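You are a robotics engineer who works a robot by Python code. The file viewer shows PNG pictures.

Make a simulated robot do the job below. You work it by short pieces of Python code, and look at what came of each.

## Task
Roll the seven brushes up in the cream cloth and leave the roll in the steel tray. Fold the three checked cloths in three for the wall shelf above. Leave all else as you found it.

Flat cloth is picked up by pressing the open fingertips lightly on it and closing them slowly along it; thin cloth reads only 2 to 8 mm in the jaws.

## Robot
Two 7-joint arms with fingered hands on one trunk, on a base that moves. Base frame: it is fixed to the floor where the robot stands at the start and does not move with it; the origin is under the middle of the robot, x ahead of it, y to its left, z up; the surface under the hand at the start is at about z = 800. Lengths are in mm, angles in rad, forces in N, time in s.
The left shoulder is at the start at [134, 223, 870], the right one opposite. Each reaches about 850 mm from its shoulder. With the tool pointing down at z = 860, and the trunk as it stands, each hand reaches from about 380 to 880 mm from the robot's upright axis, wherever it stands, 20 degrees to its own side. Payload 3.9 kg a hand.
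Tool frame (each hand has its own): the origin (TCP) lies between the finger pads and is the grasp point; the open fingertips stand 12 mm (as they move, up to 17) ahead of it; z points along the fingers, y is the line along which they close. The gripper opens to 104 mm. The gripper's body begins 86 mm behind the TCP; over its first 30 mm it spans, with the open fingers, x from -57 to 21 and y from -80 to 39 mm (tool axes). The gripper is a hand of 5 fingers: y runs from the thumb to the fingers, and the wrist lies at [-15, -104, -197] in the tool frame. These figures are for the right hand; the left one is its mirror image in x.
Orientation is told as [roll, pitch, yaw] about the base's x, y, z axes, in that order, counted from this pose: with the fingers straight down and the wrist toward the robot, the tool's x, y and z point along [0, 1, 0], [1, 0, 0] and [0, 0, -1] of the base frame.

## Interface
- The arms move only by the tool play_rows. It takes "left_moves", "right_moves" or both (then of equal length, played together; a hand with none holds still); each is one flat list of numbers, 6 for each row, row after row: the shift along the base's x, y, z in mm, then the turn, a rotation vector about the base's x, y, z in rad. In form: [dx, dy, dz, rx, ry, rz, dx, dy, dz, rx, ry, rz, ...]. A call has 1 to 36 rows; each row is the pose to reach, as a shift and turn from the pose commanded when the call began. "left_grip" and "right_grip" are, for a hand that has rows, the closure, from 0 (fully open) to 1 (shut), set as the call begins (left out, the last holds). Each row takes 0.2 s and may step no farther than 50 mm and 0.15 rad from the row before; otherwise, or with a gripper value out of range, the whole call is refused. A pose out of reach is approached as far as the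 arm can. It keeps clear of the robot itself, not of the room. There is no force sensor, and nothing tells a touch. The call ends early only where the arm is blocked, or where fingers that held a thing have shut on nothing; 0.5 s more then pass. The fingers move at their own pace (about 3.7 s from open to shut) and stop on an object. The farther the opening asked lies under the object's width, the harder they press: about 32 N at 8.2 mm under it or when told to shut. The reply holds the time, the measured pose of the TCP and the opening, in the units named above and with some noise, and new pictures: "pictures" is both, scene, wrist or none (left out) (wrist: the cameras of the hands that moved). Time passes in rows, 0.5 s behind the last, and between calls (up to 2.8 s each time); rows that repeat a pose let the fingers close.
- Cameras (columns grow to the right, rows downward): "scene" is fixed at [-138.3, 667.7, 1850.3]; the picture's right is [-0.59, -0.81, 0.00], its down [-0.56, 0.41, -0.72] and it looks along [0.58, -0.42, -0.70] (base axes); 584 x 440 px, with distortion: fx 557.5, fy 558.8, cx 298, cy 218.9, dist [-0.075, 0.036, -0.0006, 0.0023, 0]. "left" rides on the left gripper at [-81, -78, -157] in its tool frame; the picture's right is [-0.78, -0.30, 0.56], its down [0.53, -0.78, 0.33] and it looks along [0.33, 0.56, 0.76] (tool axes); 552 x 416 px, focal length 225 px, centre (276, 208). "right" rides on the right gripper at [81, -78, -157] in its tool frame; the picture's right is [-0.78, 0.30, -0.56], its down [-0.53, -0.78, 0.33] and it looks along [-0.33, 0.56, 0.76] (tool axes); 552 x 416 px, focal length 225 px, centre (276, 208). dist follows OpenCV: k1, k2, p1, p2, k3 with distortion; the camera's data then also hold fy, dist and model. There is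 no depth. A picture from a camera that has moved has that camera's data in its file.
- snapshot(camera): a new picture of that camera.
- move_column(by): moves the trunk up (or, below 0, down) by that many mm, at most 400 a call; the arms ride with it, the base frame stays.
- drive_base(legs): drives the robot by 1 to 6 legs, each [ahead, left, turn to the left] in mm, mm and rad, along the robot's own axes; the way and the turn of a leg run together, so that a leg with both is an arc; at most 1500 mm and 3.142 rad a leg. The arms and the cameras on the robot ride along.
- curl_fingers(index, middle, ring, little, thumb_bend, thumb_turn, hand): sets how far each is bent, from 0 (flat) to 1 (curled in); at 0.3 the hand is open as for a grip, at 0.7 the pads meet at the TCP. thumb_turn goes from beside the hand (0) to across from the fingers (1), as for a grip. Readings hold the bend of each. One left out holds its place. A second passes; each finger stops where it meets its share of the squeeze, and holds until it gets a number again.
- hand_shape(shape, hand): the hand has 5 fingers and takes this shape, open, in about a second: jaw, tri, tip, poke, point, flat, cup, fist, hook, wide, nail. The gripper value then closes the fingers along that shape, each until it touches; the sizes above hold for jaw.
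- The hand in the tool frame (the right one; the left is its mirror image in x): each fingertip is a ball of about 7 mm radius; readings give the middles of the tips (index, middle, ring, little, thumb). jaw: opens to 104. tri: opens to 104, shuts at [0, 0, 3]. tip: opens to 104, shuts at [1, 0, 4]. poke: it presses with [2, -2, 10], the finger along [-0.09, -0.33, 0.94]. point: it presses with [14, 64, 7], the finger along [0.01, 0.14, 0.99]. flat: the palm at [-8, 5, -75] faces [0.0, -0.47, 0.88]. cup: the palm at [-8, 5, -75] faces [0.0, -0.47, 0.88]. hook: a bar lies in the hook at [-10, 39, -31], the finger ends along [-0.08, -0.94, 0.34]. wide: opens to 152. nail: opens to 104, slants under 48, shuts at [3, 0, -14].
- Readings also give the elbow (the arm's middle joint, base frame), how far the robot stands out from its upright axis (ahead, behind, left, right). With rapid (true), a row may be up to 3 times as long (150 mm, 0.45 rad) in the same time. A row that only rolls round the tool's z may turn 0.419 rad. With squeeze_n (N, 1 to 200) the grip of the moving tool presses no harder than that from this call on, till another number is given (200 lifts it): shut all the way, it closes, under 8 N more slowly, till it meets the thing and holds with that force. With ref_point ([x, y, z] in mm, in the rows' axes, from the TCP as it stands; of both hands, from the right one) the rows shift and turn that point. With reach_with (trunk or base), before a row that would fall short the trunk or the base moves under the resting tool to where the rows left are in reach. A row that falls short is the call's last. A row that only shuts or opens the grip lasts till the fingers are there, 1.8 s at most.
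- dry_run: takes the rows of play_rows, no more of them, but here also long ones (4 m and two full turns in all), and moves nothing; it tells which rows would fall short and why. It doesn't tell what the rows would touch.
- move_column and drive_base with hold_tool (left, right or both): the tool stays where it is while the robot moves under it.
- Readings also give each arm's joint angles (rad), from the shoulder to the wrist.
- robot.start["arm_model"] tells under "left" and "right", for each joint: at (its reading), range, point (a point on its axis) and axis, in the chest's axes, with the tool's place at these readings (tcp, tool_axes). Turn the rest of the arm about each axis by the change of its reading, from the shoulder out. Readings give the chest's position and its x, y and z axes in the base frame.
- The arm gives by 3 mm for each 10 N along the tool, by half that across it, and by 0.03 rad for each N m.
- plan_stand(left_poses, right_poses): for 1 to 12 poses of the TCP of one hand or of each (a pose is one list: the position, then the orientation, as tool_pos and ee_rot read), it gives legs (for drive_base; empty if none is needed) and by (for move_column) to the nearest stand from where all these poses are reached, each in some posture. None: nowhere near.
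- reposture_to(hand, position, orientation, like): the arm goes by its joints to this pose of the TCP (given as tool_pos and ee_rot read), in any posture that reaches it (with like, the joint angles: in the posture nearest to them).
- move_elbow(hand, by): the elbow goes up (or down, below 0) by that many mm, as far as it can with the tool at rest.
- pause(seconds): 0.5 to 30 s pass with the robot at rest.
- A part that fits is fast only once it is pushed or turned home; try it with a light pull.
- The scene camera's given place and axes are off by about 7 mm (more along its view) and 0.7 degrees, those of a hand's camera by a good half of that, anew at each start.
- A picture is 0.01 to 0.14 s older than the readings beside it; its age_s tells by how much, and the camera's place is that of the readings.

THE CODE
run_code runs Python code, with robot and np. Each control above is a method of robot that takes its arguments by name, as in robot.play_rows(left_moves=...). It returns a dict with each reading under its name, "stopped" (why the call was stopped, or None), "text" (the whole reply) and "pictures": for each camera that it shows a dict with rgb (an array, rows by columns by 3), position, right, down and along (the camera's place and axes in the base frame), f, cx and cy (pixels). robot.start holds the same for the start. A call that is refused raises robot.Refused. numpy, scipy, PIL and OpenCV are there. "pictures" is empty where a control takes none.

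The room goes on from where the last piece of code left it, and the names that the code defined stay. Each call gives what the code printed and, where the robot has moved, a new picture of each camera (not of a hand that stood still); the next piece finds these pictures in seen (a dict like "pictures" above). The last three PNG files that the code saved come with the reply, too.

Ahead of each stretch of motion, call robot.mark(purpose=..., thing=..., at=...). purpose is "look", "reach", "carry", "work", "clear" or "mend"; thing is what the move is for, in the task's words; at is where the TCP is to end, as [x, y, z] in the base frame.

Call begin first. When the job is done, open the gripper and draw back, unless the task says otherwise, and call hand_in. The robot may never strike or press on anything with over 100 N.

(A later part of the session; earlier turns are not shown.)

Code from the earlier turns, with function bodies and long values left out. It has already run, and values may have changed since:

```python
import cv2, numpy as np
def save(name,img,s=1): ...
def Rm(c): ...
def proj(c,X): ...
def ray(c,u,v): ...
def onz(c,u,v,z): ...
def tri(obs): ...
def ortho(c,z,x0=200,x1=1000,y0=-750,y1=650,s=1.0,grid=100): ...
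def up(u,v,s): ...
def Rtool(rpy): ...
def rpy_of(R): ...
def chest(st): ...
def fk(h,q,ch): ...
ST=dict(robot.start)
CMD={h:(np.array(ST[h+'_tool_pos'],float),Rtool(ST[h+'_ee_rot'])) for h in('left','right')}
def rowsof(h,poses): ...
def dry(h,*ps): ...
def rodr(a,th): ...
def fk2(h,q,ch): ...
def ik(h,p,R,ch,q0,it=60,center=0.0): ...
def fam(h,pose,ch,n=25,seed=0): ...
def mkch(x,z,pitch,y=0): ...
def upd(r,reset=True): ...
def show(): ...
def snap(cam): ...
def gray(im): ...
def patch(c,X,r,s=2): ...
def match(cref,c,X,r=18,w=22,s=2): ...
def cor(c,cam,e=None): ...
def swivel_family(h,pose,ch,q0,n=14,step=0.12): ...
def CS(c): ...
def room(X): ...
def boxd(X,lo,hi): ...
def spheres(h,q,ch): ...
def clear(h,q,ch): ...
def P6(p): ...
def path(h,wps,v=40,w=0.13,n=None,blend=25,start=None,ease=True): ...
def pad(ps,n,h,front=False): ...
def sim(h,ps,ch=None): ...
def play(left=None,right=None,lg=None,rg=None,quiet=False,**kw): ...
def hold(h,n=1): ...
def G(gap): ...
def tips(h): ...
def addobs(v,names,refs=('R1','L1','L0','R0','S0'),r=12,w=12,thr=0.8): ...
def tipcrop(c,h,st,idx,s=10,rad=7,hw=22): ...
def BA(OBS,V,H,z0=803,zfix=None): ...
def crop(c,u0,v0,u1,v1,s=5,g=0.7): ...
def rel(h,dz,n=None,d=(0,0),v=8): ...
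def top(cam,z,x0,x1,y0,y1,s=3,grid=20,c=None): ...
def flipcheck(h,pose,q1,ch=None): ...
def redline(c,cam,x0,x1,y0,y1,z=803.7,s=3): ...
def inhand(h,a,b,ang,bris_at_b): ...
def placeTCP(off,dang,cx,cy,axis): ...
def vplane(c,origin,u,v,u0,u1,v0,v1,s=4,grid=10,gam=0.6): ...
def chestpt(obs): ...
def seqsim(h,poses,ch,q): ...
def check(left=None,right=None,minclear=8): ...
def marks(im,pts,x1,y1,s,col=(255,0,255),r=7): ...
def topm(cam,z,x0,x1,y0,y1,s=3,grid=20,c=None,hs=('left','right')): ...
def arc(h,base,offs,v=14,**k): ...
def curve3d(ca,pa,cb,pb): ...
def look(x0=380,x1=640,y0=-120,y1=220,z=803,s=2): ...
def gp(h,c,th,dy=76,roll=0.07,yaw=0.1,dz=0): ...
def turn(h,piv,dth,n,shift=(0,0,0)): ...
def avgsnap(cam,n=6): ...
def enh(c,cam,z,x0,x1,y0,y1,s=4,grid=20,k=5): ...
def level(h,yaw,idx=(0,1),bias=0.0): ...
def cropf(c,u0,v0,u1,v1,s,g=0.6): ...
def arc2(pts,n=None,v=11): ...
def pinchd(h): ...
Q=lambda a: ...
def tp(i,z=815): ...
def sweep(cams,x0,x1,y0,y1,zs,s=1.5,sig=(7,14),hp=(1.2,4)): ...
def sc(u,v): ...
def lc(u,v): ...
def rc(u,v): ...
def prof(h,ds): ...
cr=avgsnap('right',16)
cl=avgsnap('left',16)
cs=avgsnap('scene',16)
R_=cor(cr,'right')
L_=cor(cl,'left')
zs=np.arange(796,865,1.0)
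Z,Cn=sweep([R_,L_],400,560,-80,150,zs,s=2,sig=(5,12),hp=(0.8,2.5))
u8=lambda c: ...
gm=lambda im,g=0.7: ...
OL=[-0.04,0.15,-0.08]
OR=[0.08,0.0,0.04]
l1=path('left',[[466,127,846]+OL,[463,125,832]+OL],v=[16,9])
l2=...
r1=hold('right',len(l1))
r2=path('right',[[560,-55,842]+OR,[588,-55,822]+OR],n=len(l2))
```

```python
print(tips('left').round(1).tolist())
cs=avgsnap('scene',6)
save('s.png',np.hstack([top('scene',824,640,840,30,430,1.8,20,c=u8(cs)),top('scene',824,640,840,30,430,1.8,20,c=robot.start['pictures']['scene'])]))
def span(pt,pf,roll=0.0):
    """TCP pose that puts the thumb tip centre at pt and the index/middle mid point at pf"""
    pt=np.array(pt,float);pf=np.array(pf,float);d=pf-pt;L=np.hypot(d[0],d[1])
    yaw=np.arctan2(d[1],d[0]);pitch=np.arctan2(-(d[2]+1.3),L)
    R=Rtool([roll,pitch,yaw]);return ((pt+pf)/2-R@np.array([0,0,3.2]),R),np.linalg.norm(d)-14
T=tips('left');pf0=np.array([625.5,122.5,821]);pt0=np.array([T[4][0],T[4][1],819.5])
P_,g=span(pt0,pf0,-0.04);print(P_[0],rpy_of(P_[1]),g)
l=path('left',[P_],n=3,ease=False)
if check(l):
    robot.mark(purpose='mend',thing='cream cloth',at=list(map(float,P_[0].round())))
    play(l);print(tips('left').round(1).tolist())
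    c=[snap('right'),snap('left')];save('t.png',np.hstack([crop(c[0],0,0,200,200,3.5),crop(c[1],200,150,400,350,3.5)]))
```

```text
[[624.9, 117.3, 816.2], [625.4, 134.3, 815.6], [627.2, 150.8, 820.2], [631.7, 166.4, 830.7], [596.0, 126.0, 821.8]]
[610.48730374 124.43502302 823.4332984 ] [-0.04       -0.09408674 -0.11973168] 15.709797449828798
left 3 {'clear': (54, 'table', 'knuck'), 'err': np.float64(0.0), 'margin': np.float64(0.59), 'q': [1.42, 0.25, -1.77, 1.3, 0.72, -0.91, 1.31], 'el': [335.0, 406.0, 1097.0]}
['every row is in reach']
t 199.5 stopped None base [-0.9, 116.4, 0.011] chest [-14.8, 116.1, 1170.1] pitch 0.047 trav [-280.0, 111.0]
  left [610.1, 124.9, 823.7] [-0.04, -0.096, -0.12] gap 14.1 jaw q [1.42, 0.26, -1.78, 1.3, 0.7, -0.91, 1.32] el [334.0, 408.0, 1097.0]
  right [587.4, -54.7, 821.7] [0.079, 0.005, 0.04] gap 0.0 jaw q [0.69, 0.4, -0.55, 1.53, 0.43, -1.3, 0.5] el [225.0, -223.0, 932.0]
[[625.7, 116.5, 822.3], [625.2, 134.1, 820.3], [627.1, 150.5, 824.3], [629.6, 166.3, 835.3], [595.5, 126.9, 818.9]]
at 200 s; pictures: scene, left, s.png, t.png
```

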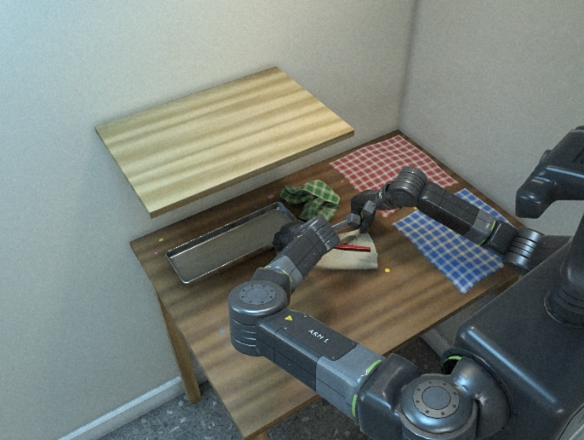

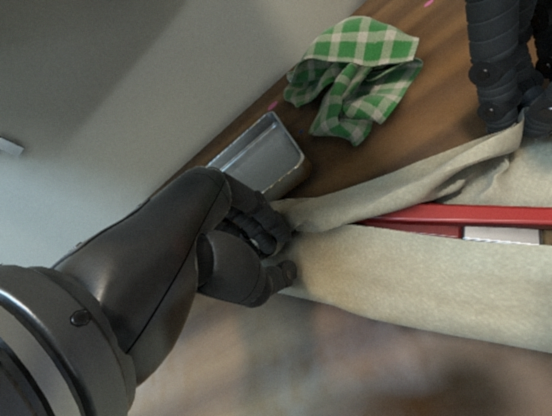

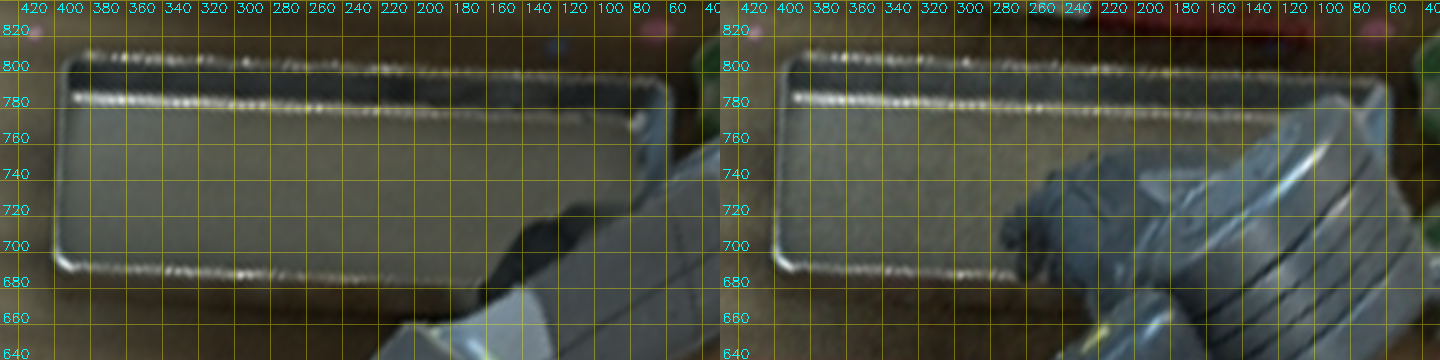

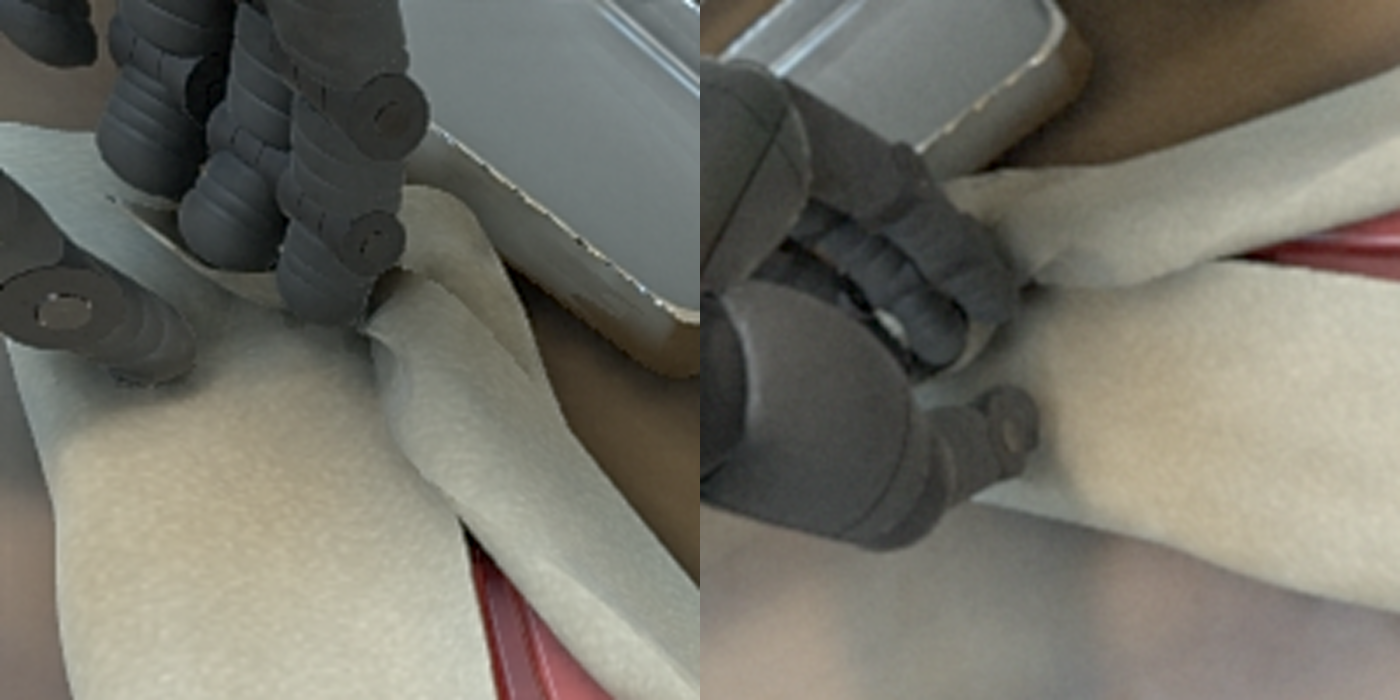

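```python
pf0=np.array([625.5,125,820.]);pt0=np.array([595.5,126.9,813.0])
P_,g=span(pt0,pf0,-0.02)
l=path('left',[P_],n=2,ease=False)
play(l,quiet=True);T=tips('left');print(T.round(1).tolist(),ST['left_tool_pos'],CMD['left'][0])
```

```text
[[623.3, 117.3, 824.5], [623.7, 134.8, 823.4], [623.9, 151.4, 827.6], [623.5, 167.2, 838.8], [597.6, 125.9, 819.2]] [608.8, 124.8, 824.2] [609.65422458 126.06768973 819.58396061]
at 201 s; pictures: scene, left
```

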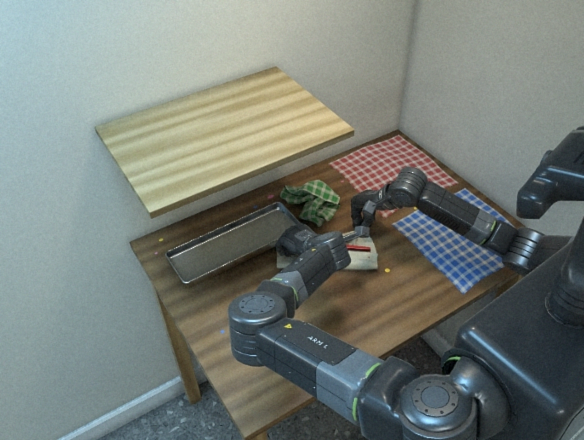

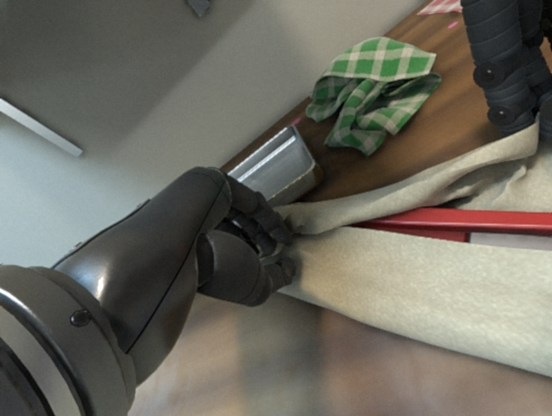

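```python
n=16;l=[]
for i in range(n):
    u=min(1,(i+1)/15.2)
    pt=np.array([596.5,126.5,817.0])+u*np.array([-83,20,0]);trav=u*85
    zf=np.interp(trav,[0,8,35,90],[818.5,817,811,810.5])
    P_,g=span(pt,[624.5,125,zf],-0.03);l.append(P_)
print(g,[np.round(rpy_of(p[1]),2).tolist() for p in l[:4]])
# soften the first turn
l=path('left',[l[2]],n=3,ease=False)+l[3:]
if check(l):
    robot.mark(purpose='mend',thing='cream cloth',at=list(map(float,l[-1][0].round())))
    play(l,lg=G(g));print(tips('left').round(1).tolist())
    c=look(430,670,-110,200,808,2.2)
```

```text
99.24712427706406 [[-0.03, -0.05, -0.08], [-0.03, -0.02, -0.11], [-0.03, 0.01, -0.12], [-0.03, 0.04, -0.13]]
left 16 {'clear': (51, 'table', 'knuck'), 'err': np.float64(0.3), 'margin': np.float64(0.63), 'q': [1.44, 0.31, -1.78, 1.39, 0.89, -0.95, 1.18], 'el': [332.0, 424.0, 1106.0]}
['every row is in reach']
t 204.0 stopped None base [-0.9, 116.4, 0.011] chest [-14.6, 116.3, 1169.8] pitch 0.048 trav [-280.0, 111.0]
  left [569.1, 136.2, 817.3] [-0.033, 0.042, -0.19] gap 95.0 jaw q [1.44, 0.31, -1.79, 1.4, 0.88, -0.94, 1.2] el [332.0, 426.0, 1106.0]
  right [587.5, -54.5, 821.7] [0.079, 0.003, 0.04] gap 0.0 jaw q [0.7, 0.4, -0.55, 1.53, 0.43, -1.3, 0.5] el [225.0, -223.0, 931.0]
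[[624.1, 119.9, 812.3], [626.8, 137.0, 810.8], [630.5, 152.5, 814.6], [630.9, 168.8, 829.9], [512.6, 146.8, 818.2]]
at 204 s; pictures: scene, left, t.png, t3.png
```

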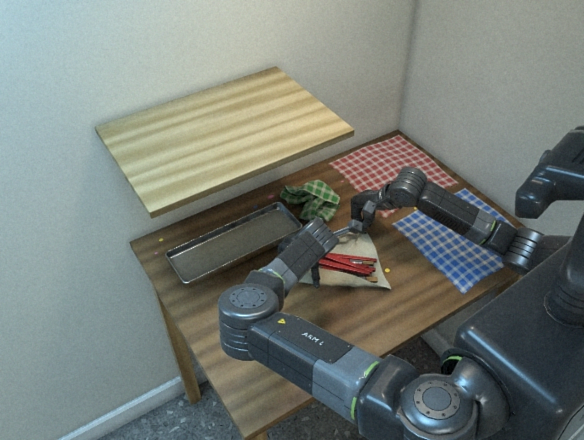

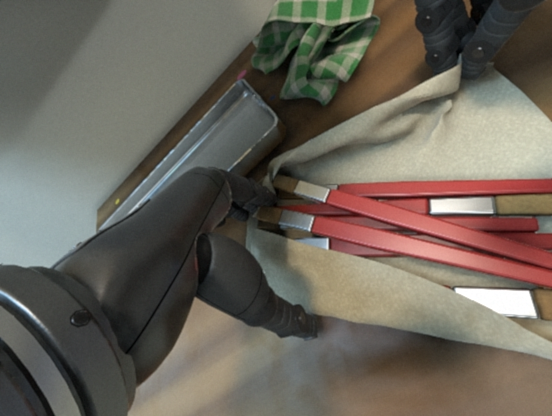

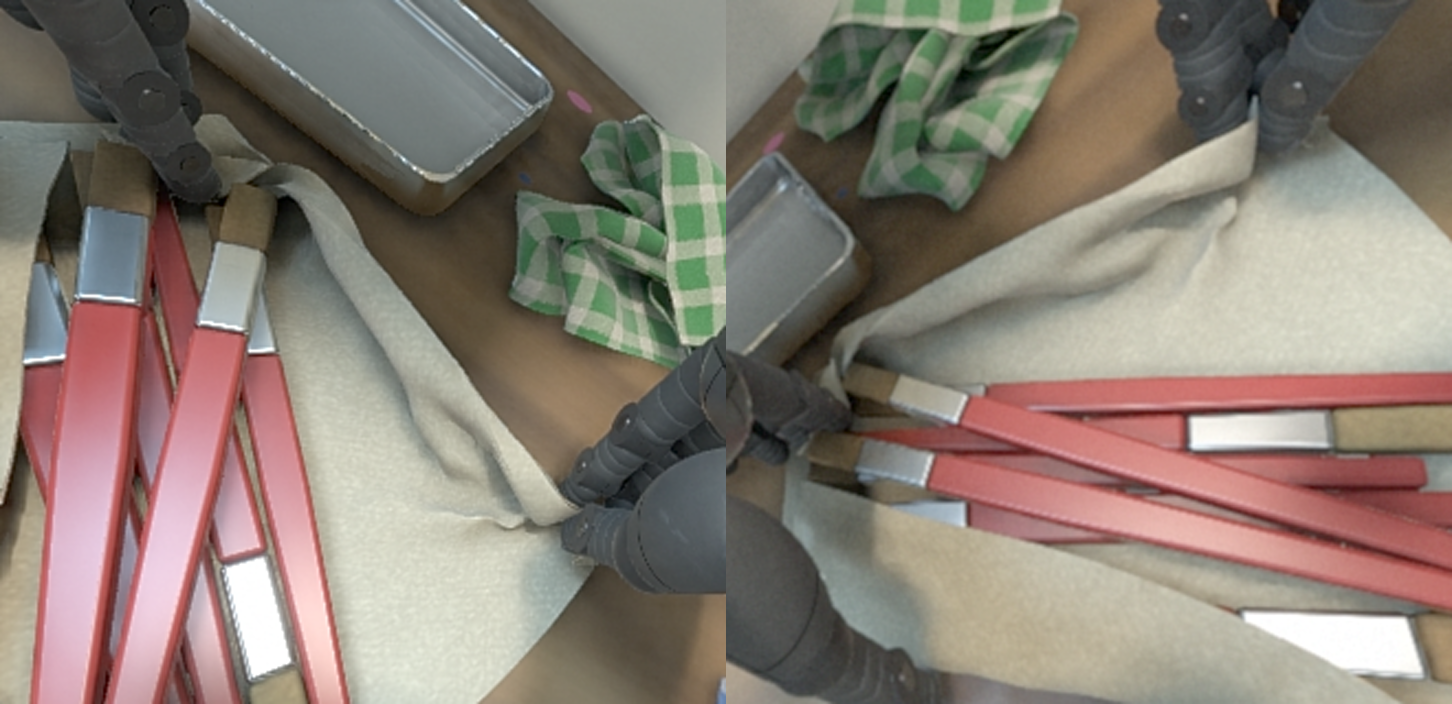

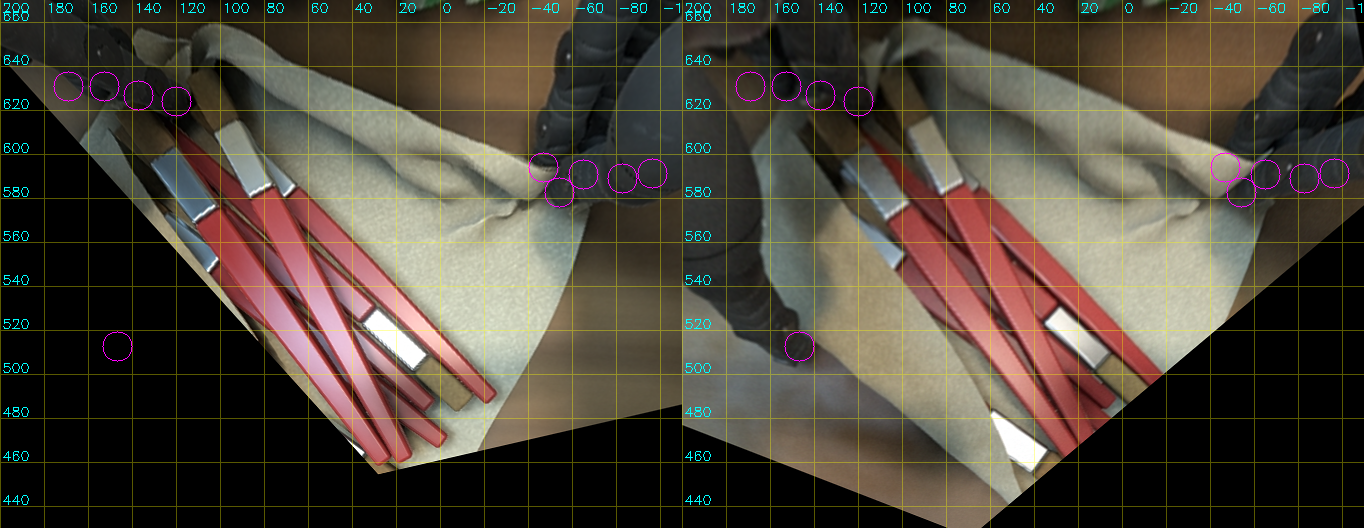

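```python
OL=[-0.03,0.0,-0.35]
l=path('left',[[569,136,840,-0.033,0.04,-0.19],[540,190,905]+OL],v=[10,25])
if check(l):
    robot.mark(purpose='mend',thing='cream cloth',at=[540,190,905])
    play(l,lg=G(60))
    cr=avgsnap('right',4);cl=avgsnap('left',6);cs=avgsnap('scene',8)
    save('t.png',np.hstack([gm(top('left',808,380,700,-110,230,2.1,20,c=u8(cl))),gm(top('scene',808,380,700,-110,230,2.1,20,c=u8(cs)))]))
    save('t3.png',cropf(cl,200,40,552,400,3,0.8))
```

```text
left 8 {'clear': (56, 'table', 'knuck'), 'err': np.float64(0.2), 'margin': np.float64(0.72), 'q': [1.61, 0.58, -1.76, 1.72, 1.01, -0.95, 1.01], 'el': [304.0, 505.0, 1159.0]}
['every row is in reach']
t 206.2 stopped None base [-0.9, 116.4, 0.011] chest [-14.9, 116.7, 1169.6] pitch 0.048 trav [-280.0, 111.0]
  left [538.8, 190.6, 905.2] [-0.028, -0.002, -0.349] gap 59.8 jaw q [1.6, 0.58, -1.75, 1.73, 1.0, -0.95, 1.02] el [303.0, 507.0, 1156.0]
  right [587.5, -54.3, 821.6] [0.079, 0.005, 0.04] gap 0.0 jaw q [0.7, 0.4, -0.55, 1.53, 0.43, -1.3, 0.5] el [225.0, -223.0, 931.0]
at 206 s; pictures: scene, left, t.png, t3.png
```

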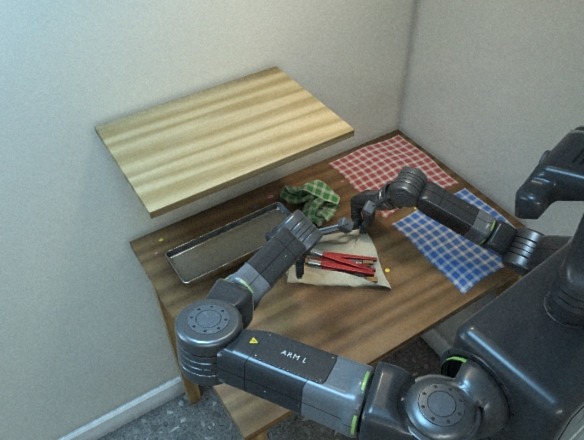

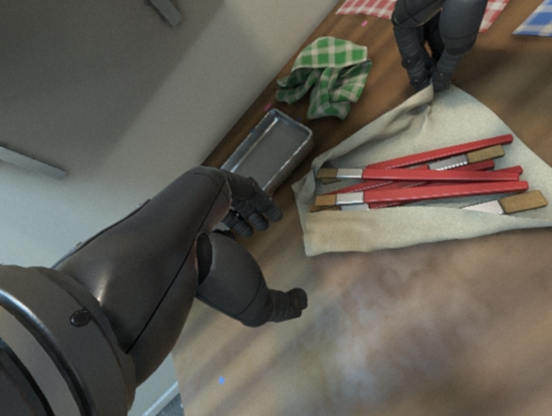

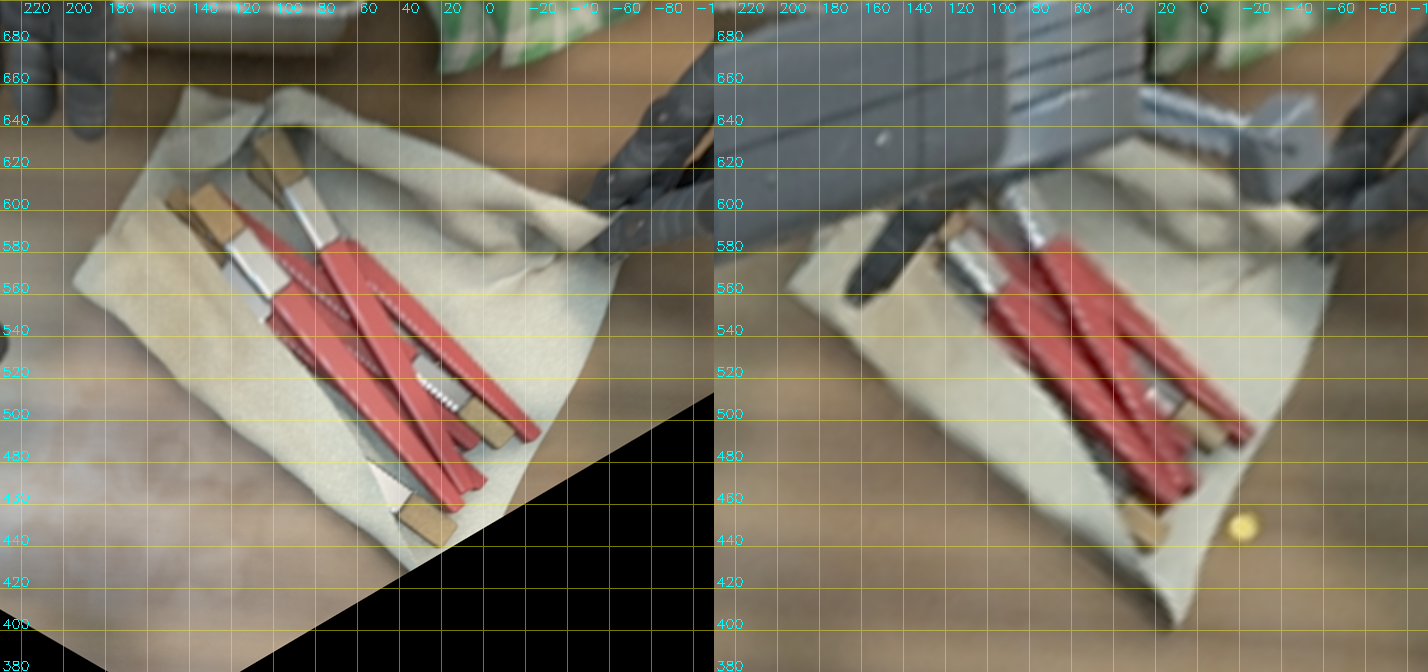

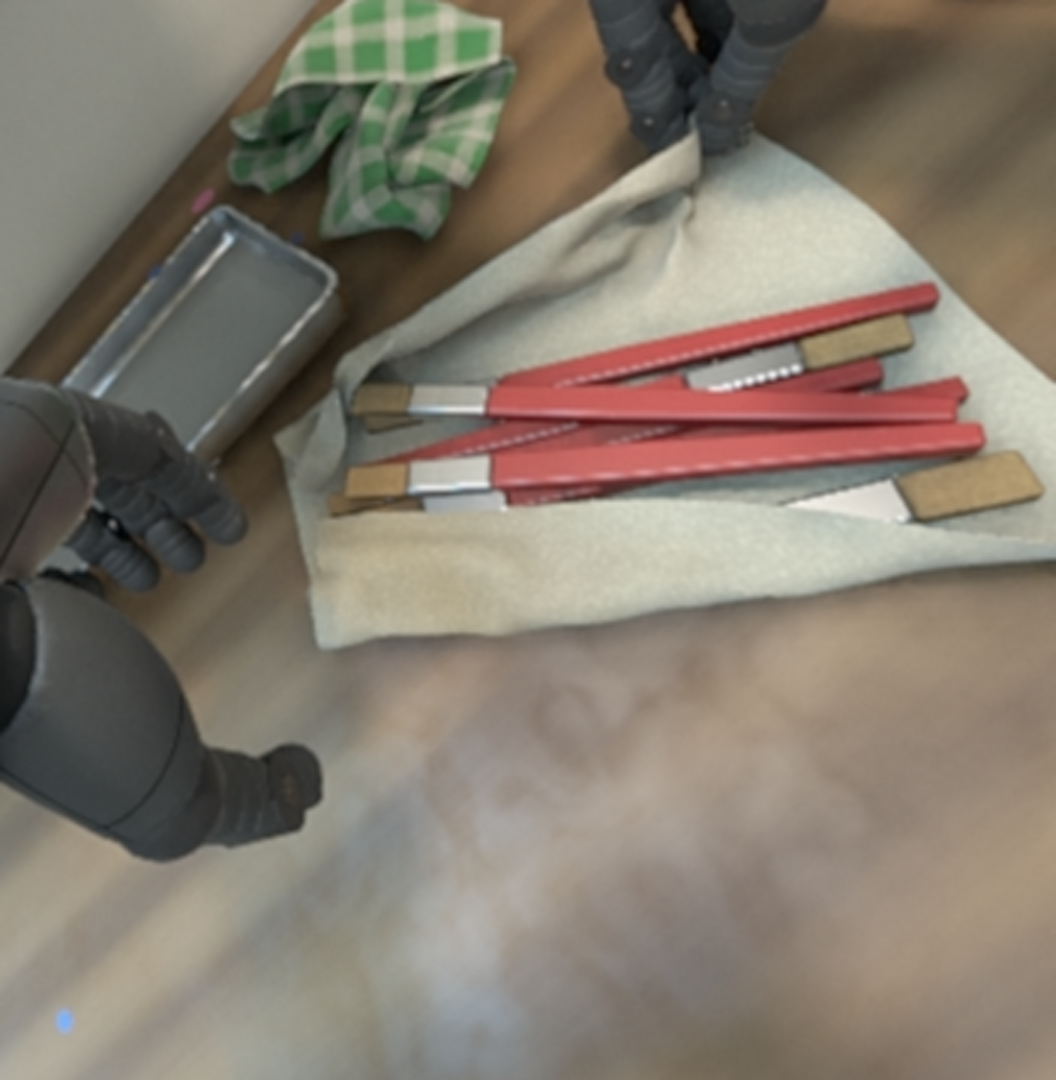

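```python
def at_tip(h,P,rpy,gap,k=0):
    """TCP pose that puts tip k (0 index,1 middle,4 thumb) at P"""
    m=1 if h=='right' else -1;hf=gap/2+7.3
    off={0:[6*m,hf,3.9],1:[-11*m,hf,3.9],2:[-28*m,hf,0.3],4:[0,-hf-0.5,2.6]}[k]
    R=Rtool(rpy);return (np.array(P,float)-R@np.array(off),R)
OL=[0.08,0.15,-0.35]
w=[at_tip('left',P,OL,30) for P in([588,164,835],[591,163,814],[591,163,808.8])]
l=path('left',w,v=[25,10,4])
if check(l):
    robot.mark(purpose='mend',thing='cream cloth',at=list(map(float,l[-1][0].round())))
    play(l,lg=G(30));print(tips('left').round(1).tolist(),CMD['left'][0])
    c=[snap('right'),snap('left')];save('t.png',np.hstack([crop(c[0],0,0,200,200,3.5),crop(c[1],200,150,400,350,3.5)]))
```

```text
left 8 {'clear': (50, 'table', 'knuck'), 'err': np.float64(0.1), 'margin': np.float64(0.74), 'q': [1.5, 0.34, -1.83, 1.33, 1.09, -0.94, 0.83], 'el': [333.0, 432.0, 1122.0]}
['every row is in reach']
t 208.2 stopped None base [-0.9, 116.4, 0.011] chest [-14.6, 116.2, 1169.0] pitch 0.048 trav [-280.0, 111.0]
  left [571.9, 175.9, 816.7] [0.078, 0.147, -0.353] gap 30.7 jaw q [1.5, 0.34, -1.83, 1.35, 1.08, -0.93, 0.84] el [332.0, 435.0, 1121.0]
  right [587.4, -54.6, 821.7] [0.079, 0.003, 0.04] gap 0.0 jaw q [0.7, 0.4, -0.55, 1.54, 0.43, -1.3, 0.5] el [225.0, -223.0, 931.0]
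[[589.9, 163.5, 809.6], [594.8, 179.7, 810.6], [601.8, 193.5, 814.1], [612.1, 205.6, 828.2], [550.3, 184.4, 817.1]] [572.84418203 175.66242136 816.4504483 ]
at 208 s; pictures: scene, left, t.png
```

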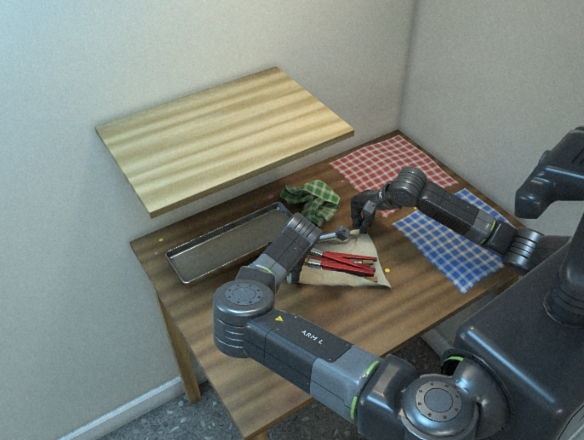

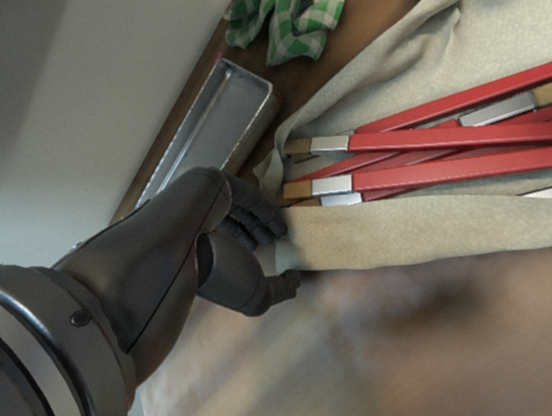

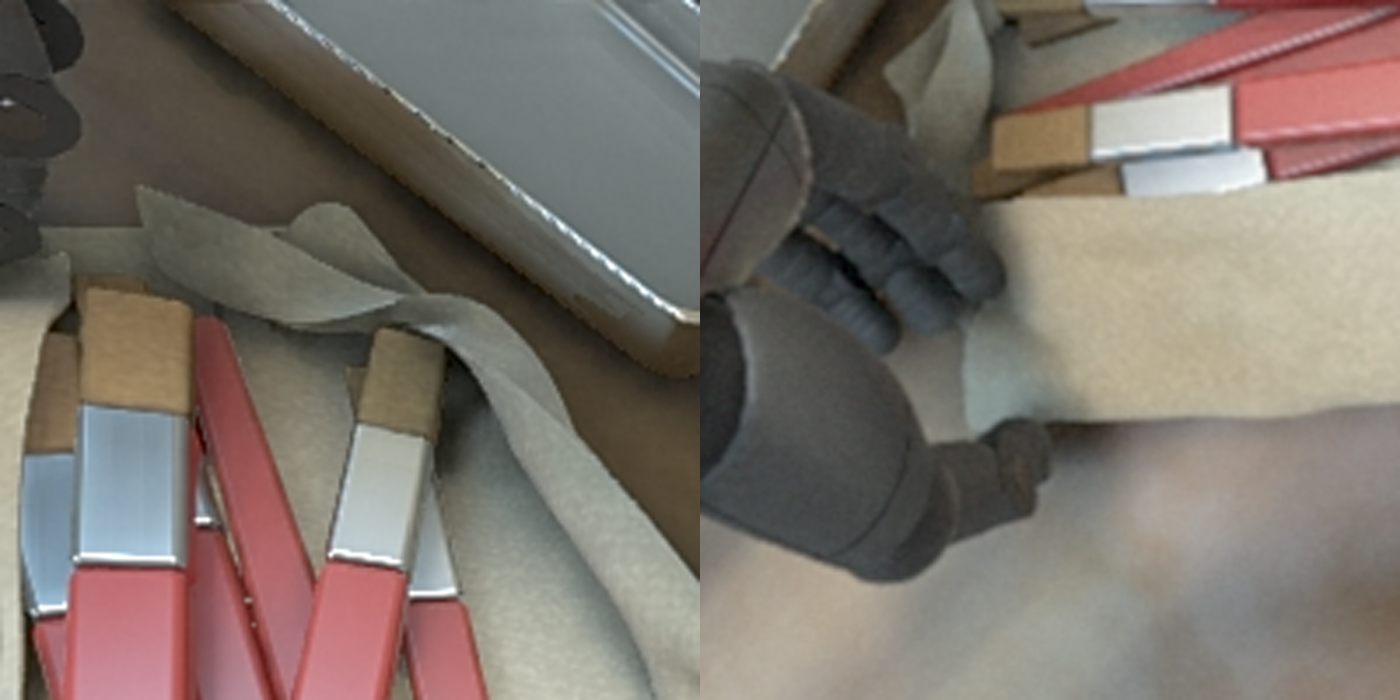

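```python
OL2=[0.08,0.15,-0.2]
w=[at_tip('left',[588,164,807.6],OL,30),at_tip('left',[490,195,807.6],OL2,30)]
l=path('left',w,v=[5,14])
if check(l):
    robot.mark(purpose='mend',thing='cream cloth',at=list(map(float,l[-1][0].round())))
    play(l);print(tips('left').round(1).tolist(),CMD['left'][0])
    def view(x0=330,x1=700,y0=-130,y1=250,z=806,s=1.85,cams=('left','scene')):
        cc={k:u8(avgsnap(k,4)) for k in cams}
        save('t.png',np.hstack([gm(topm(k,z,x0,x1,y0,y1,s,20,c=cc[k])) for k in cams]));return cc
    cc=view()
```

```text
left 10 {'clear': (49, 'table', 'knuck'), 'err': np.float64(0.3), 'margin': np.float64(0.69), 'q': [1.51, 0.53, -1.87, 1.82, 0.85, -1.14, 1.29], 'el': [310.0, 491.0, 1126.0]}
['every row is in reach']
t 210.6 stopped None base [-0.9, 116.4, 0.011] chest [-15.2, 116.5, 1169.8] pitch 0.047 trav [-280.0, 111.0]
  left [469.4, 205.5, 816.4] [0.08, 0.14, -0.197] gap 30.4 jaw q [1.49, 0.53, -1.87, 1.83, 0.83, -1.15, 1.3] el [308.0, 493.0, 1122.0]
  right [587.4, -54.1, 821.7] [0.079, 0.005, 0.04] gap 0.0 jaw q [0.7, 0.4, -0.55, 1.53, 0.43, -1.3, 0.5] el [225.0, -223.0, 932.0]
[[489.2, 196.0, 809.4], [491.5, 212.8, 810.4], [496.2, 227.5, 814.1], [504.4, 241.0, 828.2], [446.8, 210.6, 816.7]] [470.1558037  204.80706449 815.2504483 ]
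at 211 s; pictures: scene, left, t.png
```

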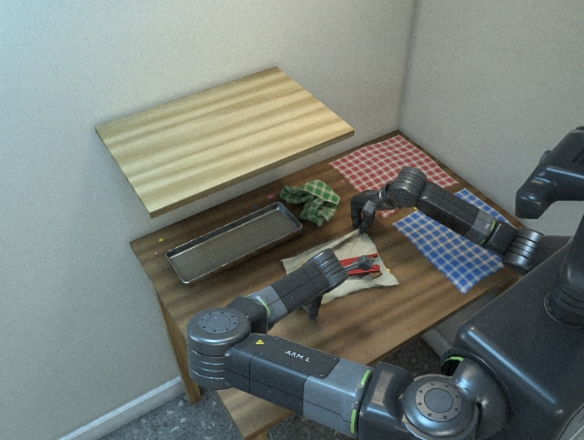

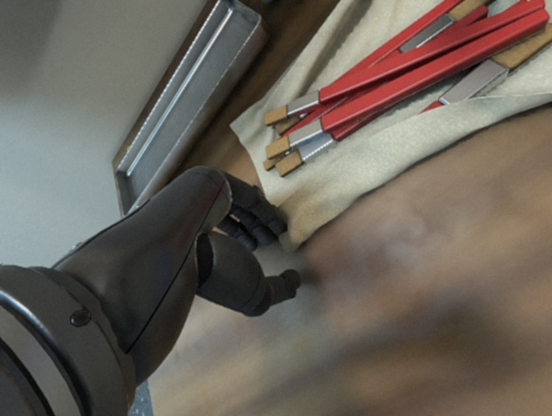

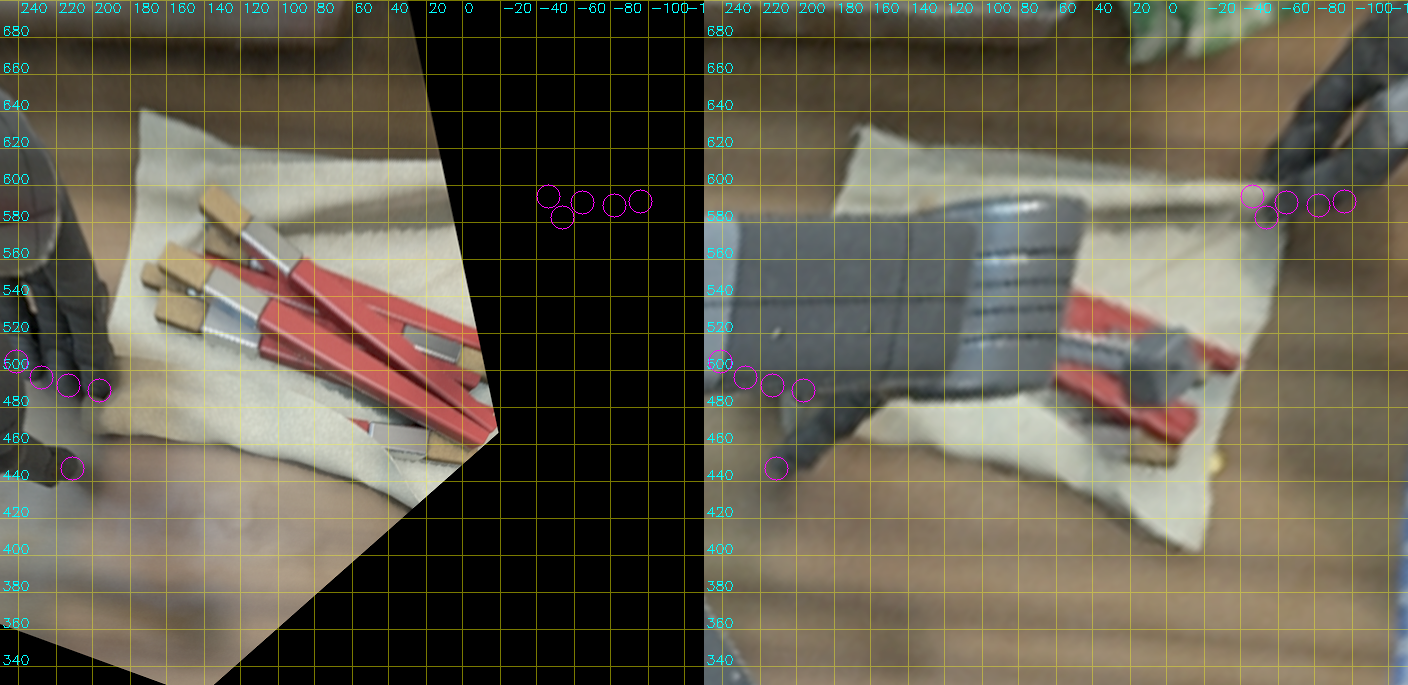

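```python
OL3=[0.08,0.15,-0.15]
l=path('left',[at_tip('left',[385,200,807.0],OL3,30)],v=14)
r=path('right',[[566,-55,821,0.08,0,0.0]],n=len(l))
if check(l,r):
    robot.mark(purpose='mend',thing='cream cloth',at=list(map(float,l[-1][0].round())))
    play(l,r);print(tips('left').round(1).tolist(),CMD['left'][0],pinchd('right'))
    cc=view(300,670)
    c=snap('right');save('t3.png',crop(c,0,0,330,416,2.6))
```

```text
left 10 {'clear': (48, 'table', 'knuck'), 'err': np.float64(0.4), 'margin': np.float64(0.33), 'q': [1.45, 0.59, -1.9, 2.18, 0.69, -1.37, 1.59], 'el': [296.0, 510.0, 1111.0]}
right 10 {'clear': (54, 'table', 'knuck'), 'err': np.float64(0.0), 'margin': np.float64(0.66), 'q': [0.64, 0.42, -0.54, 1.64, 0.39, -1.35, 0.57], 'el': [212.0, -230.0, 923.0]}
['every row is in reach']
t 213.1 stopped None base [-0.9, 116.4, 0.011] chest [-15.4, 116.4, 1169.2] pitch 0.048 trav [-280.0, 111.0]
  left [364.1, 208.9, 816.4] [0.079, 0.147, -0.152] gap 30.4 jaw q [1.45, 0.59, -1.92, 2.19, 0.68, -1.37, 1.6] el [296.0, 510.0, 1111.0]
  right [566.0, -54.2, 820.4] [0.079, 0.003, 0.002] gap 0.0 jaw q [0.64, 0.42, -0.54, 1.63, 0.39, -1.34, 0.57] el [211.0, -229.0, 922.0]
[[384.9, 199.7, 809.1], [385.8, 217.2, 810.3], [389.9, 232.1, 813.9], [397.6, 246.0, 827.9], [341.3, 212.9, 816.8]] [364.69045484 208.80301176 814.6504483 ] [13.6 13.3]
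at 213 s; pictures: scene, right, left, t.png, t3.png
```

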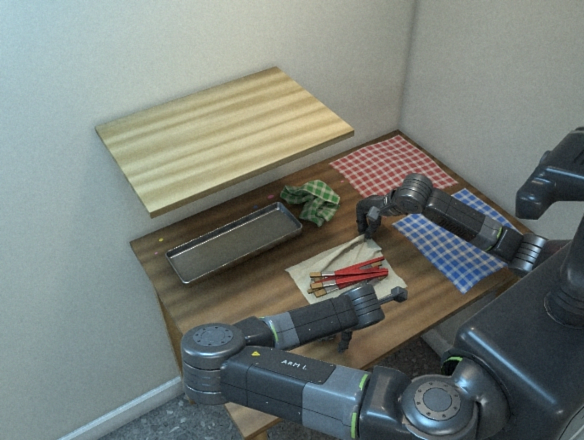

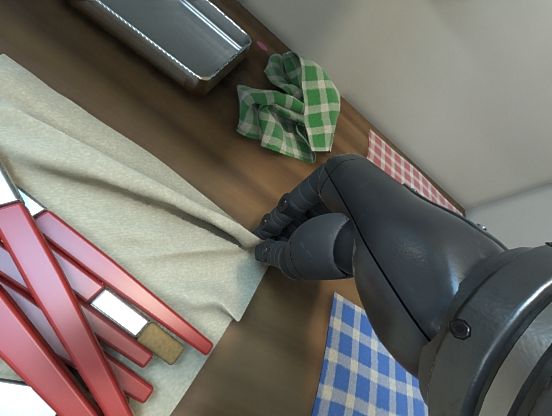

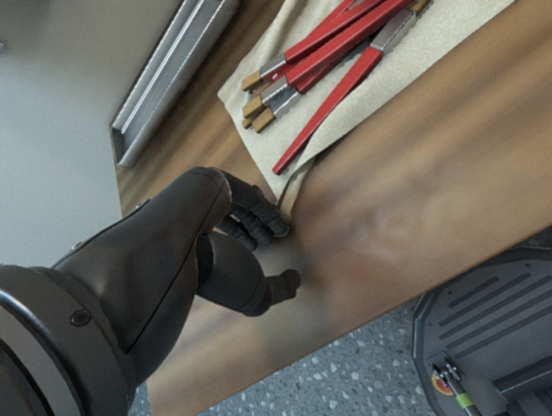

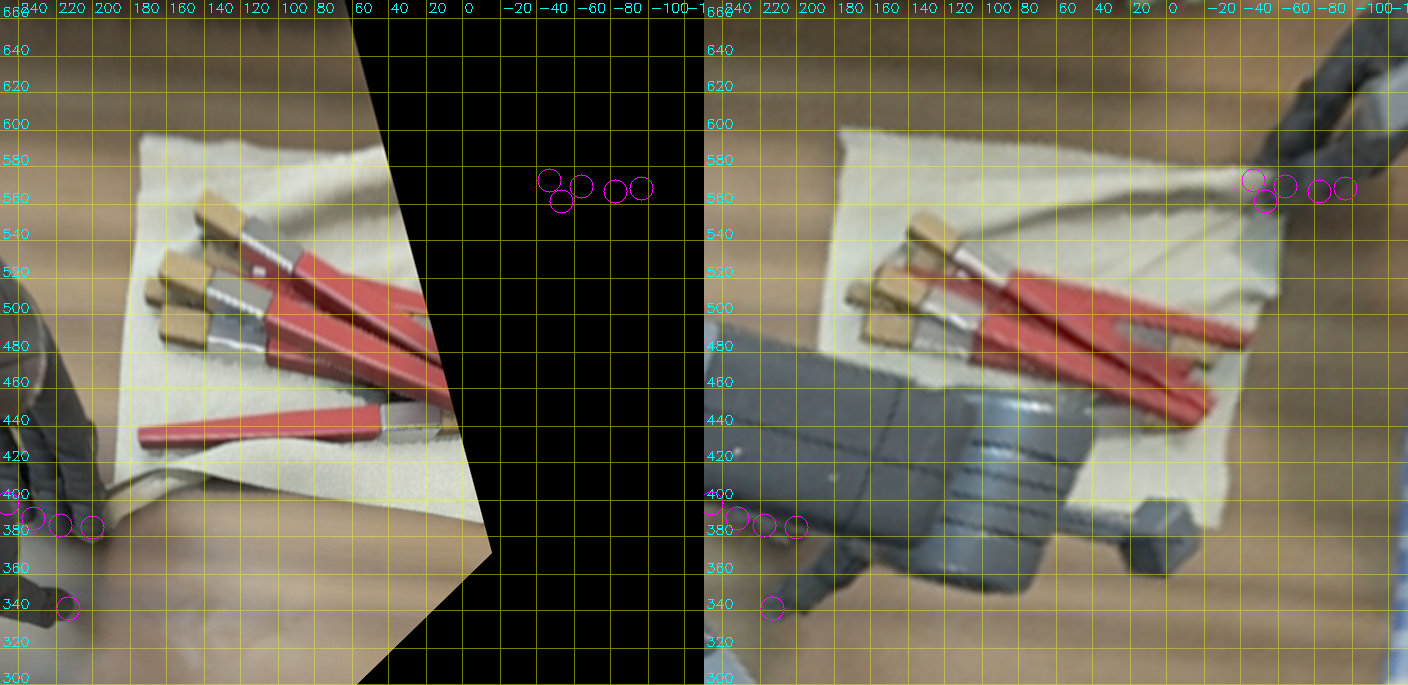

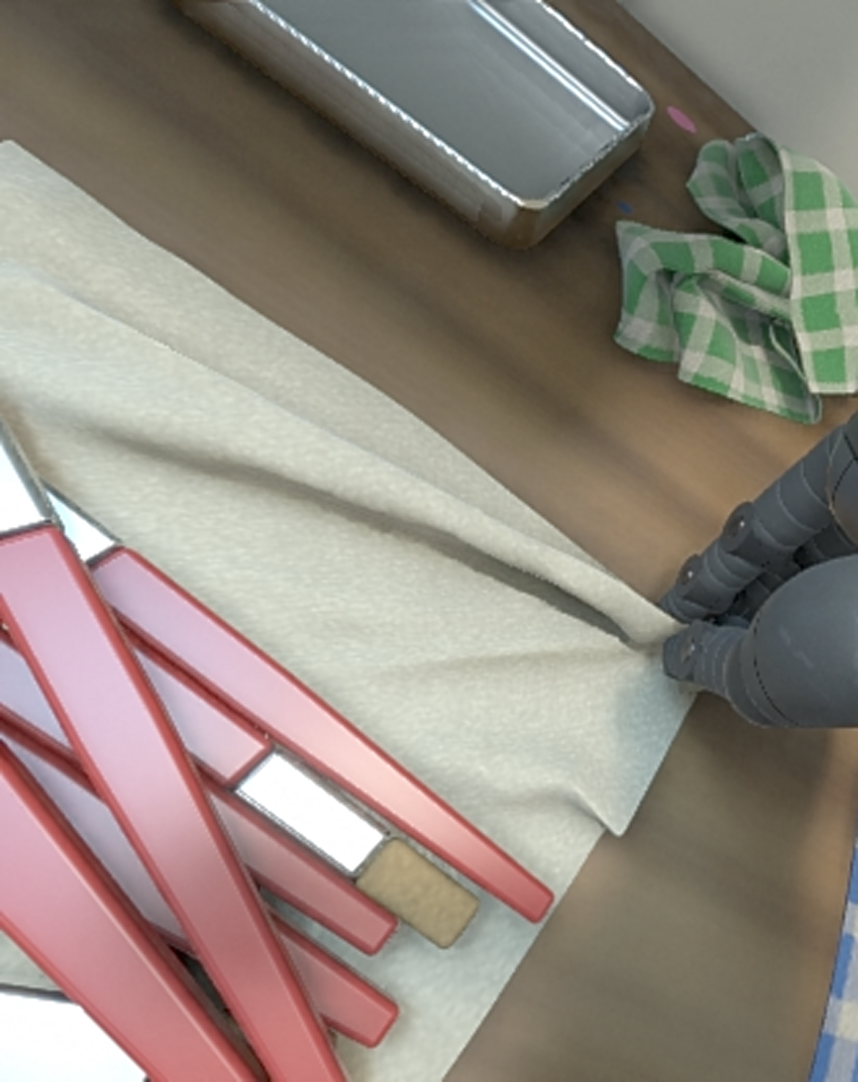

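```python
cl=avgsnap('left',10);cs=avgsnap('scene',10);cr=avgsnap('right',6)
save('t.png',cropf(cl,200,0,530,260,4,1.0))
save('s.png',cropf(cs,275,225,425,325,8,1.0))
```

```text
at 213 s; pictures: t.png, s.png
```

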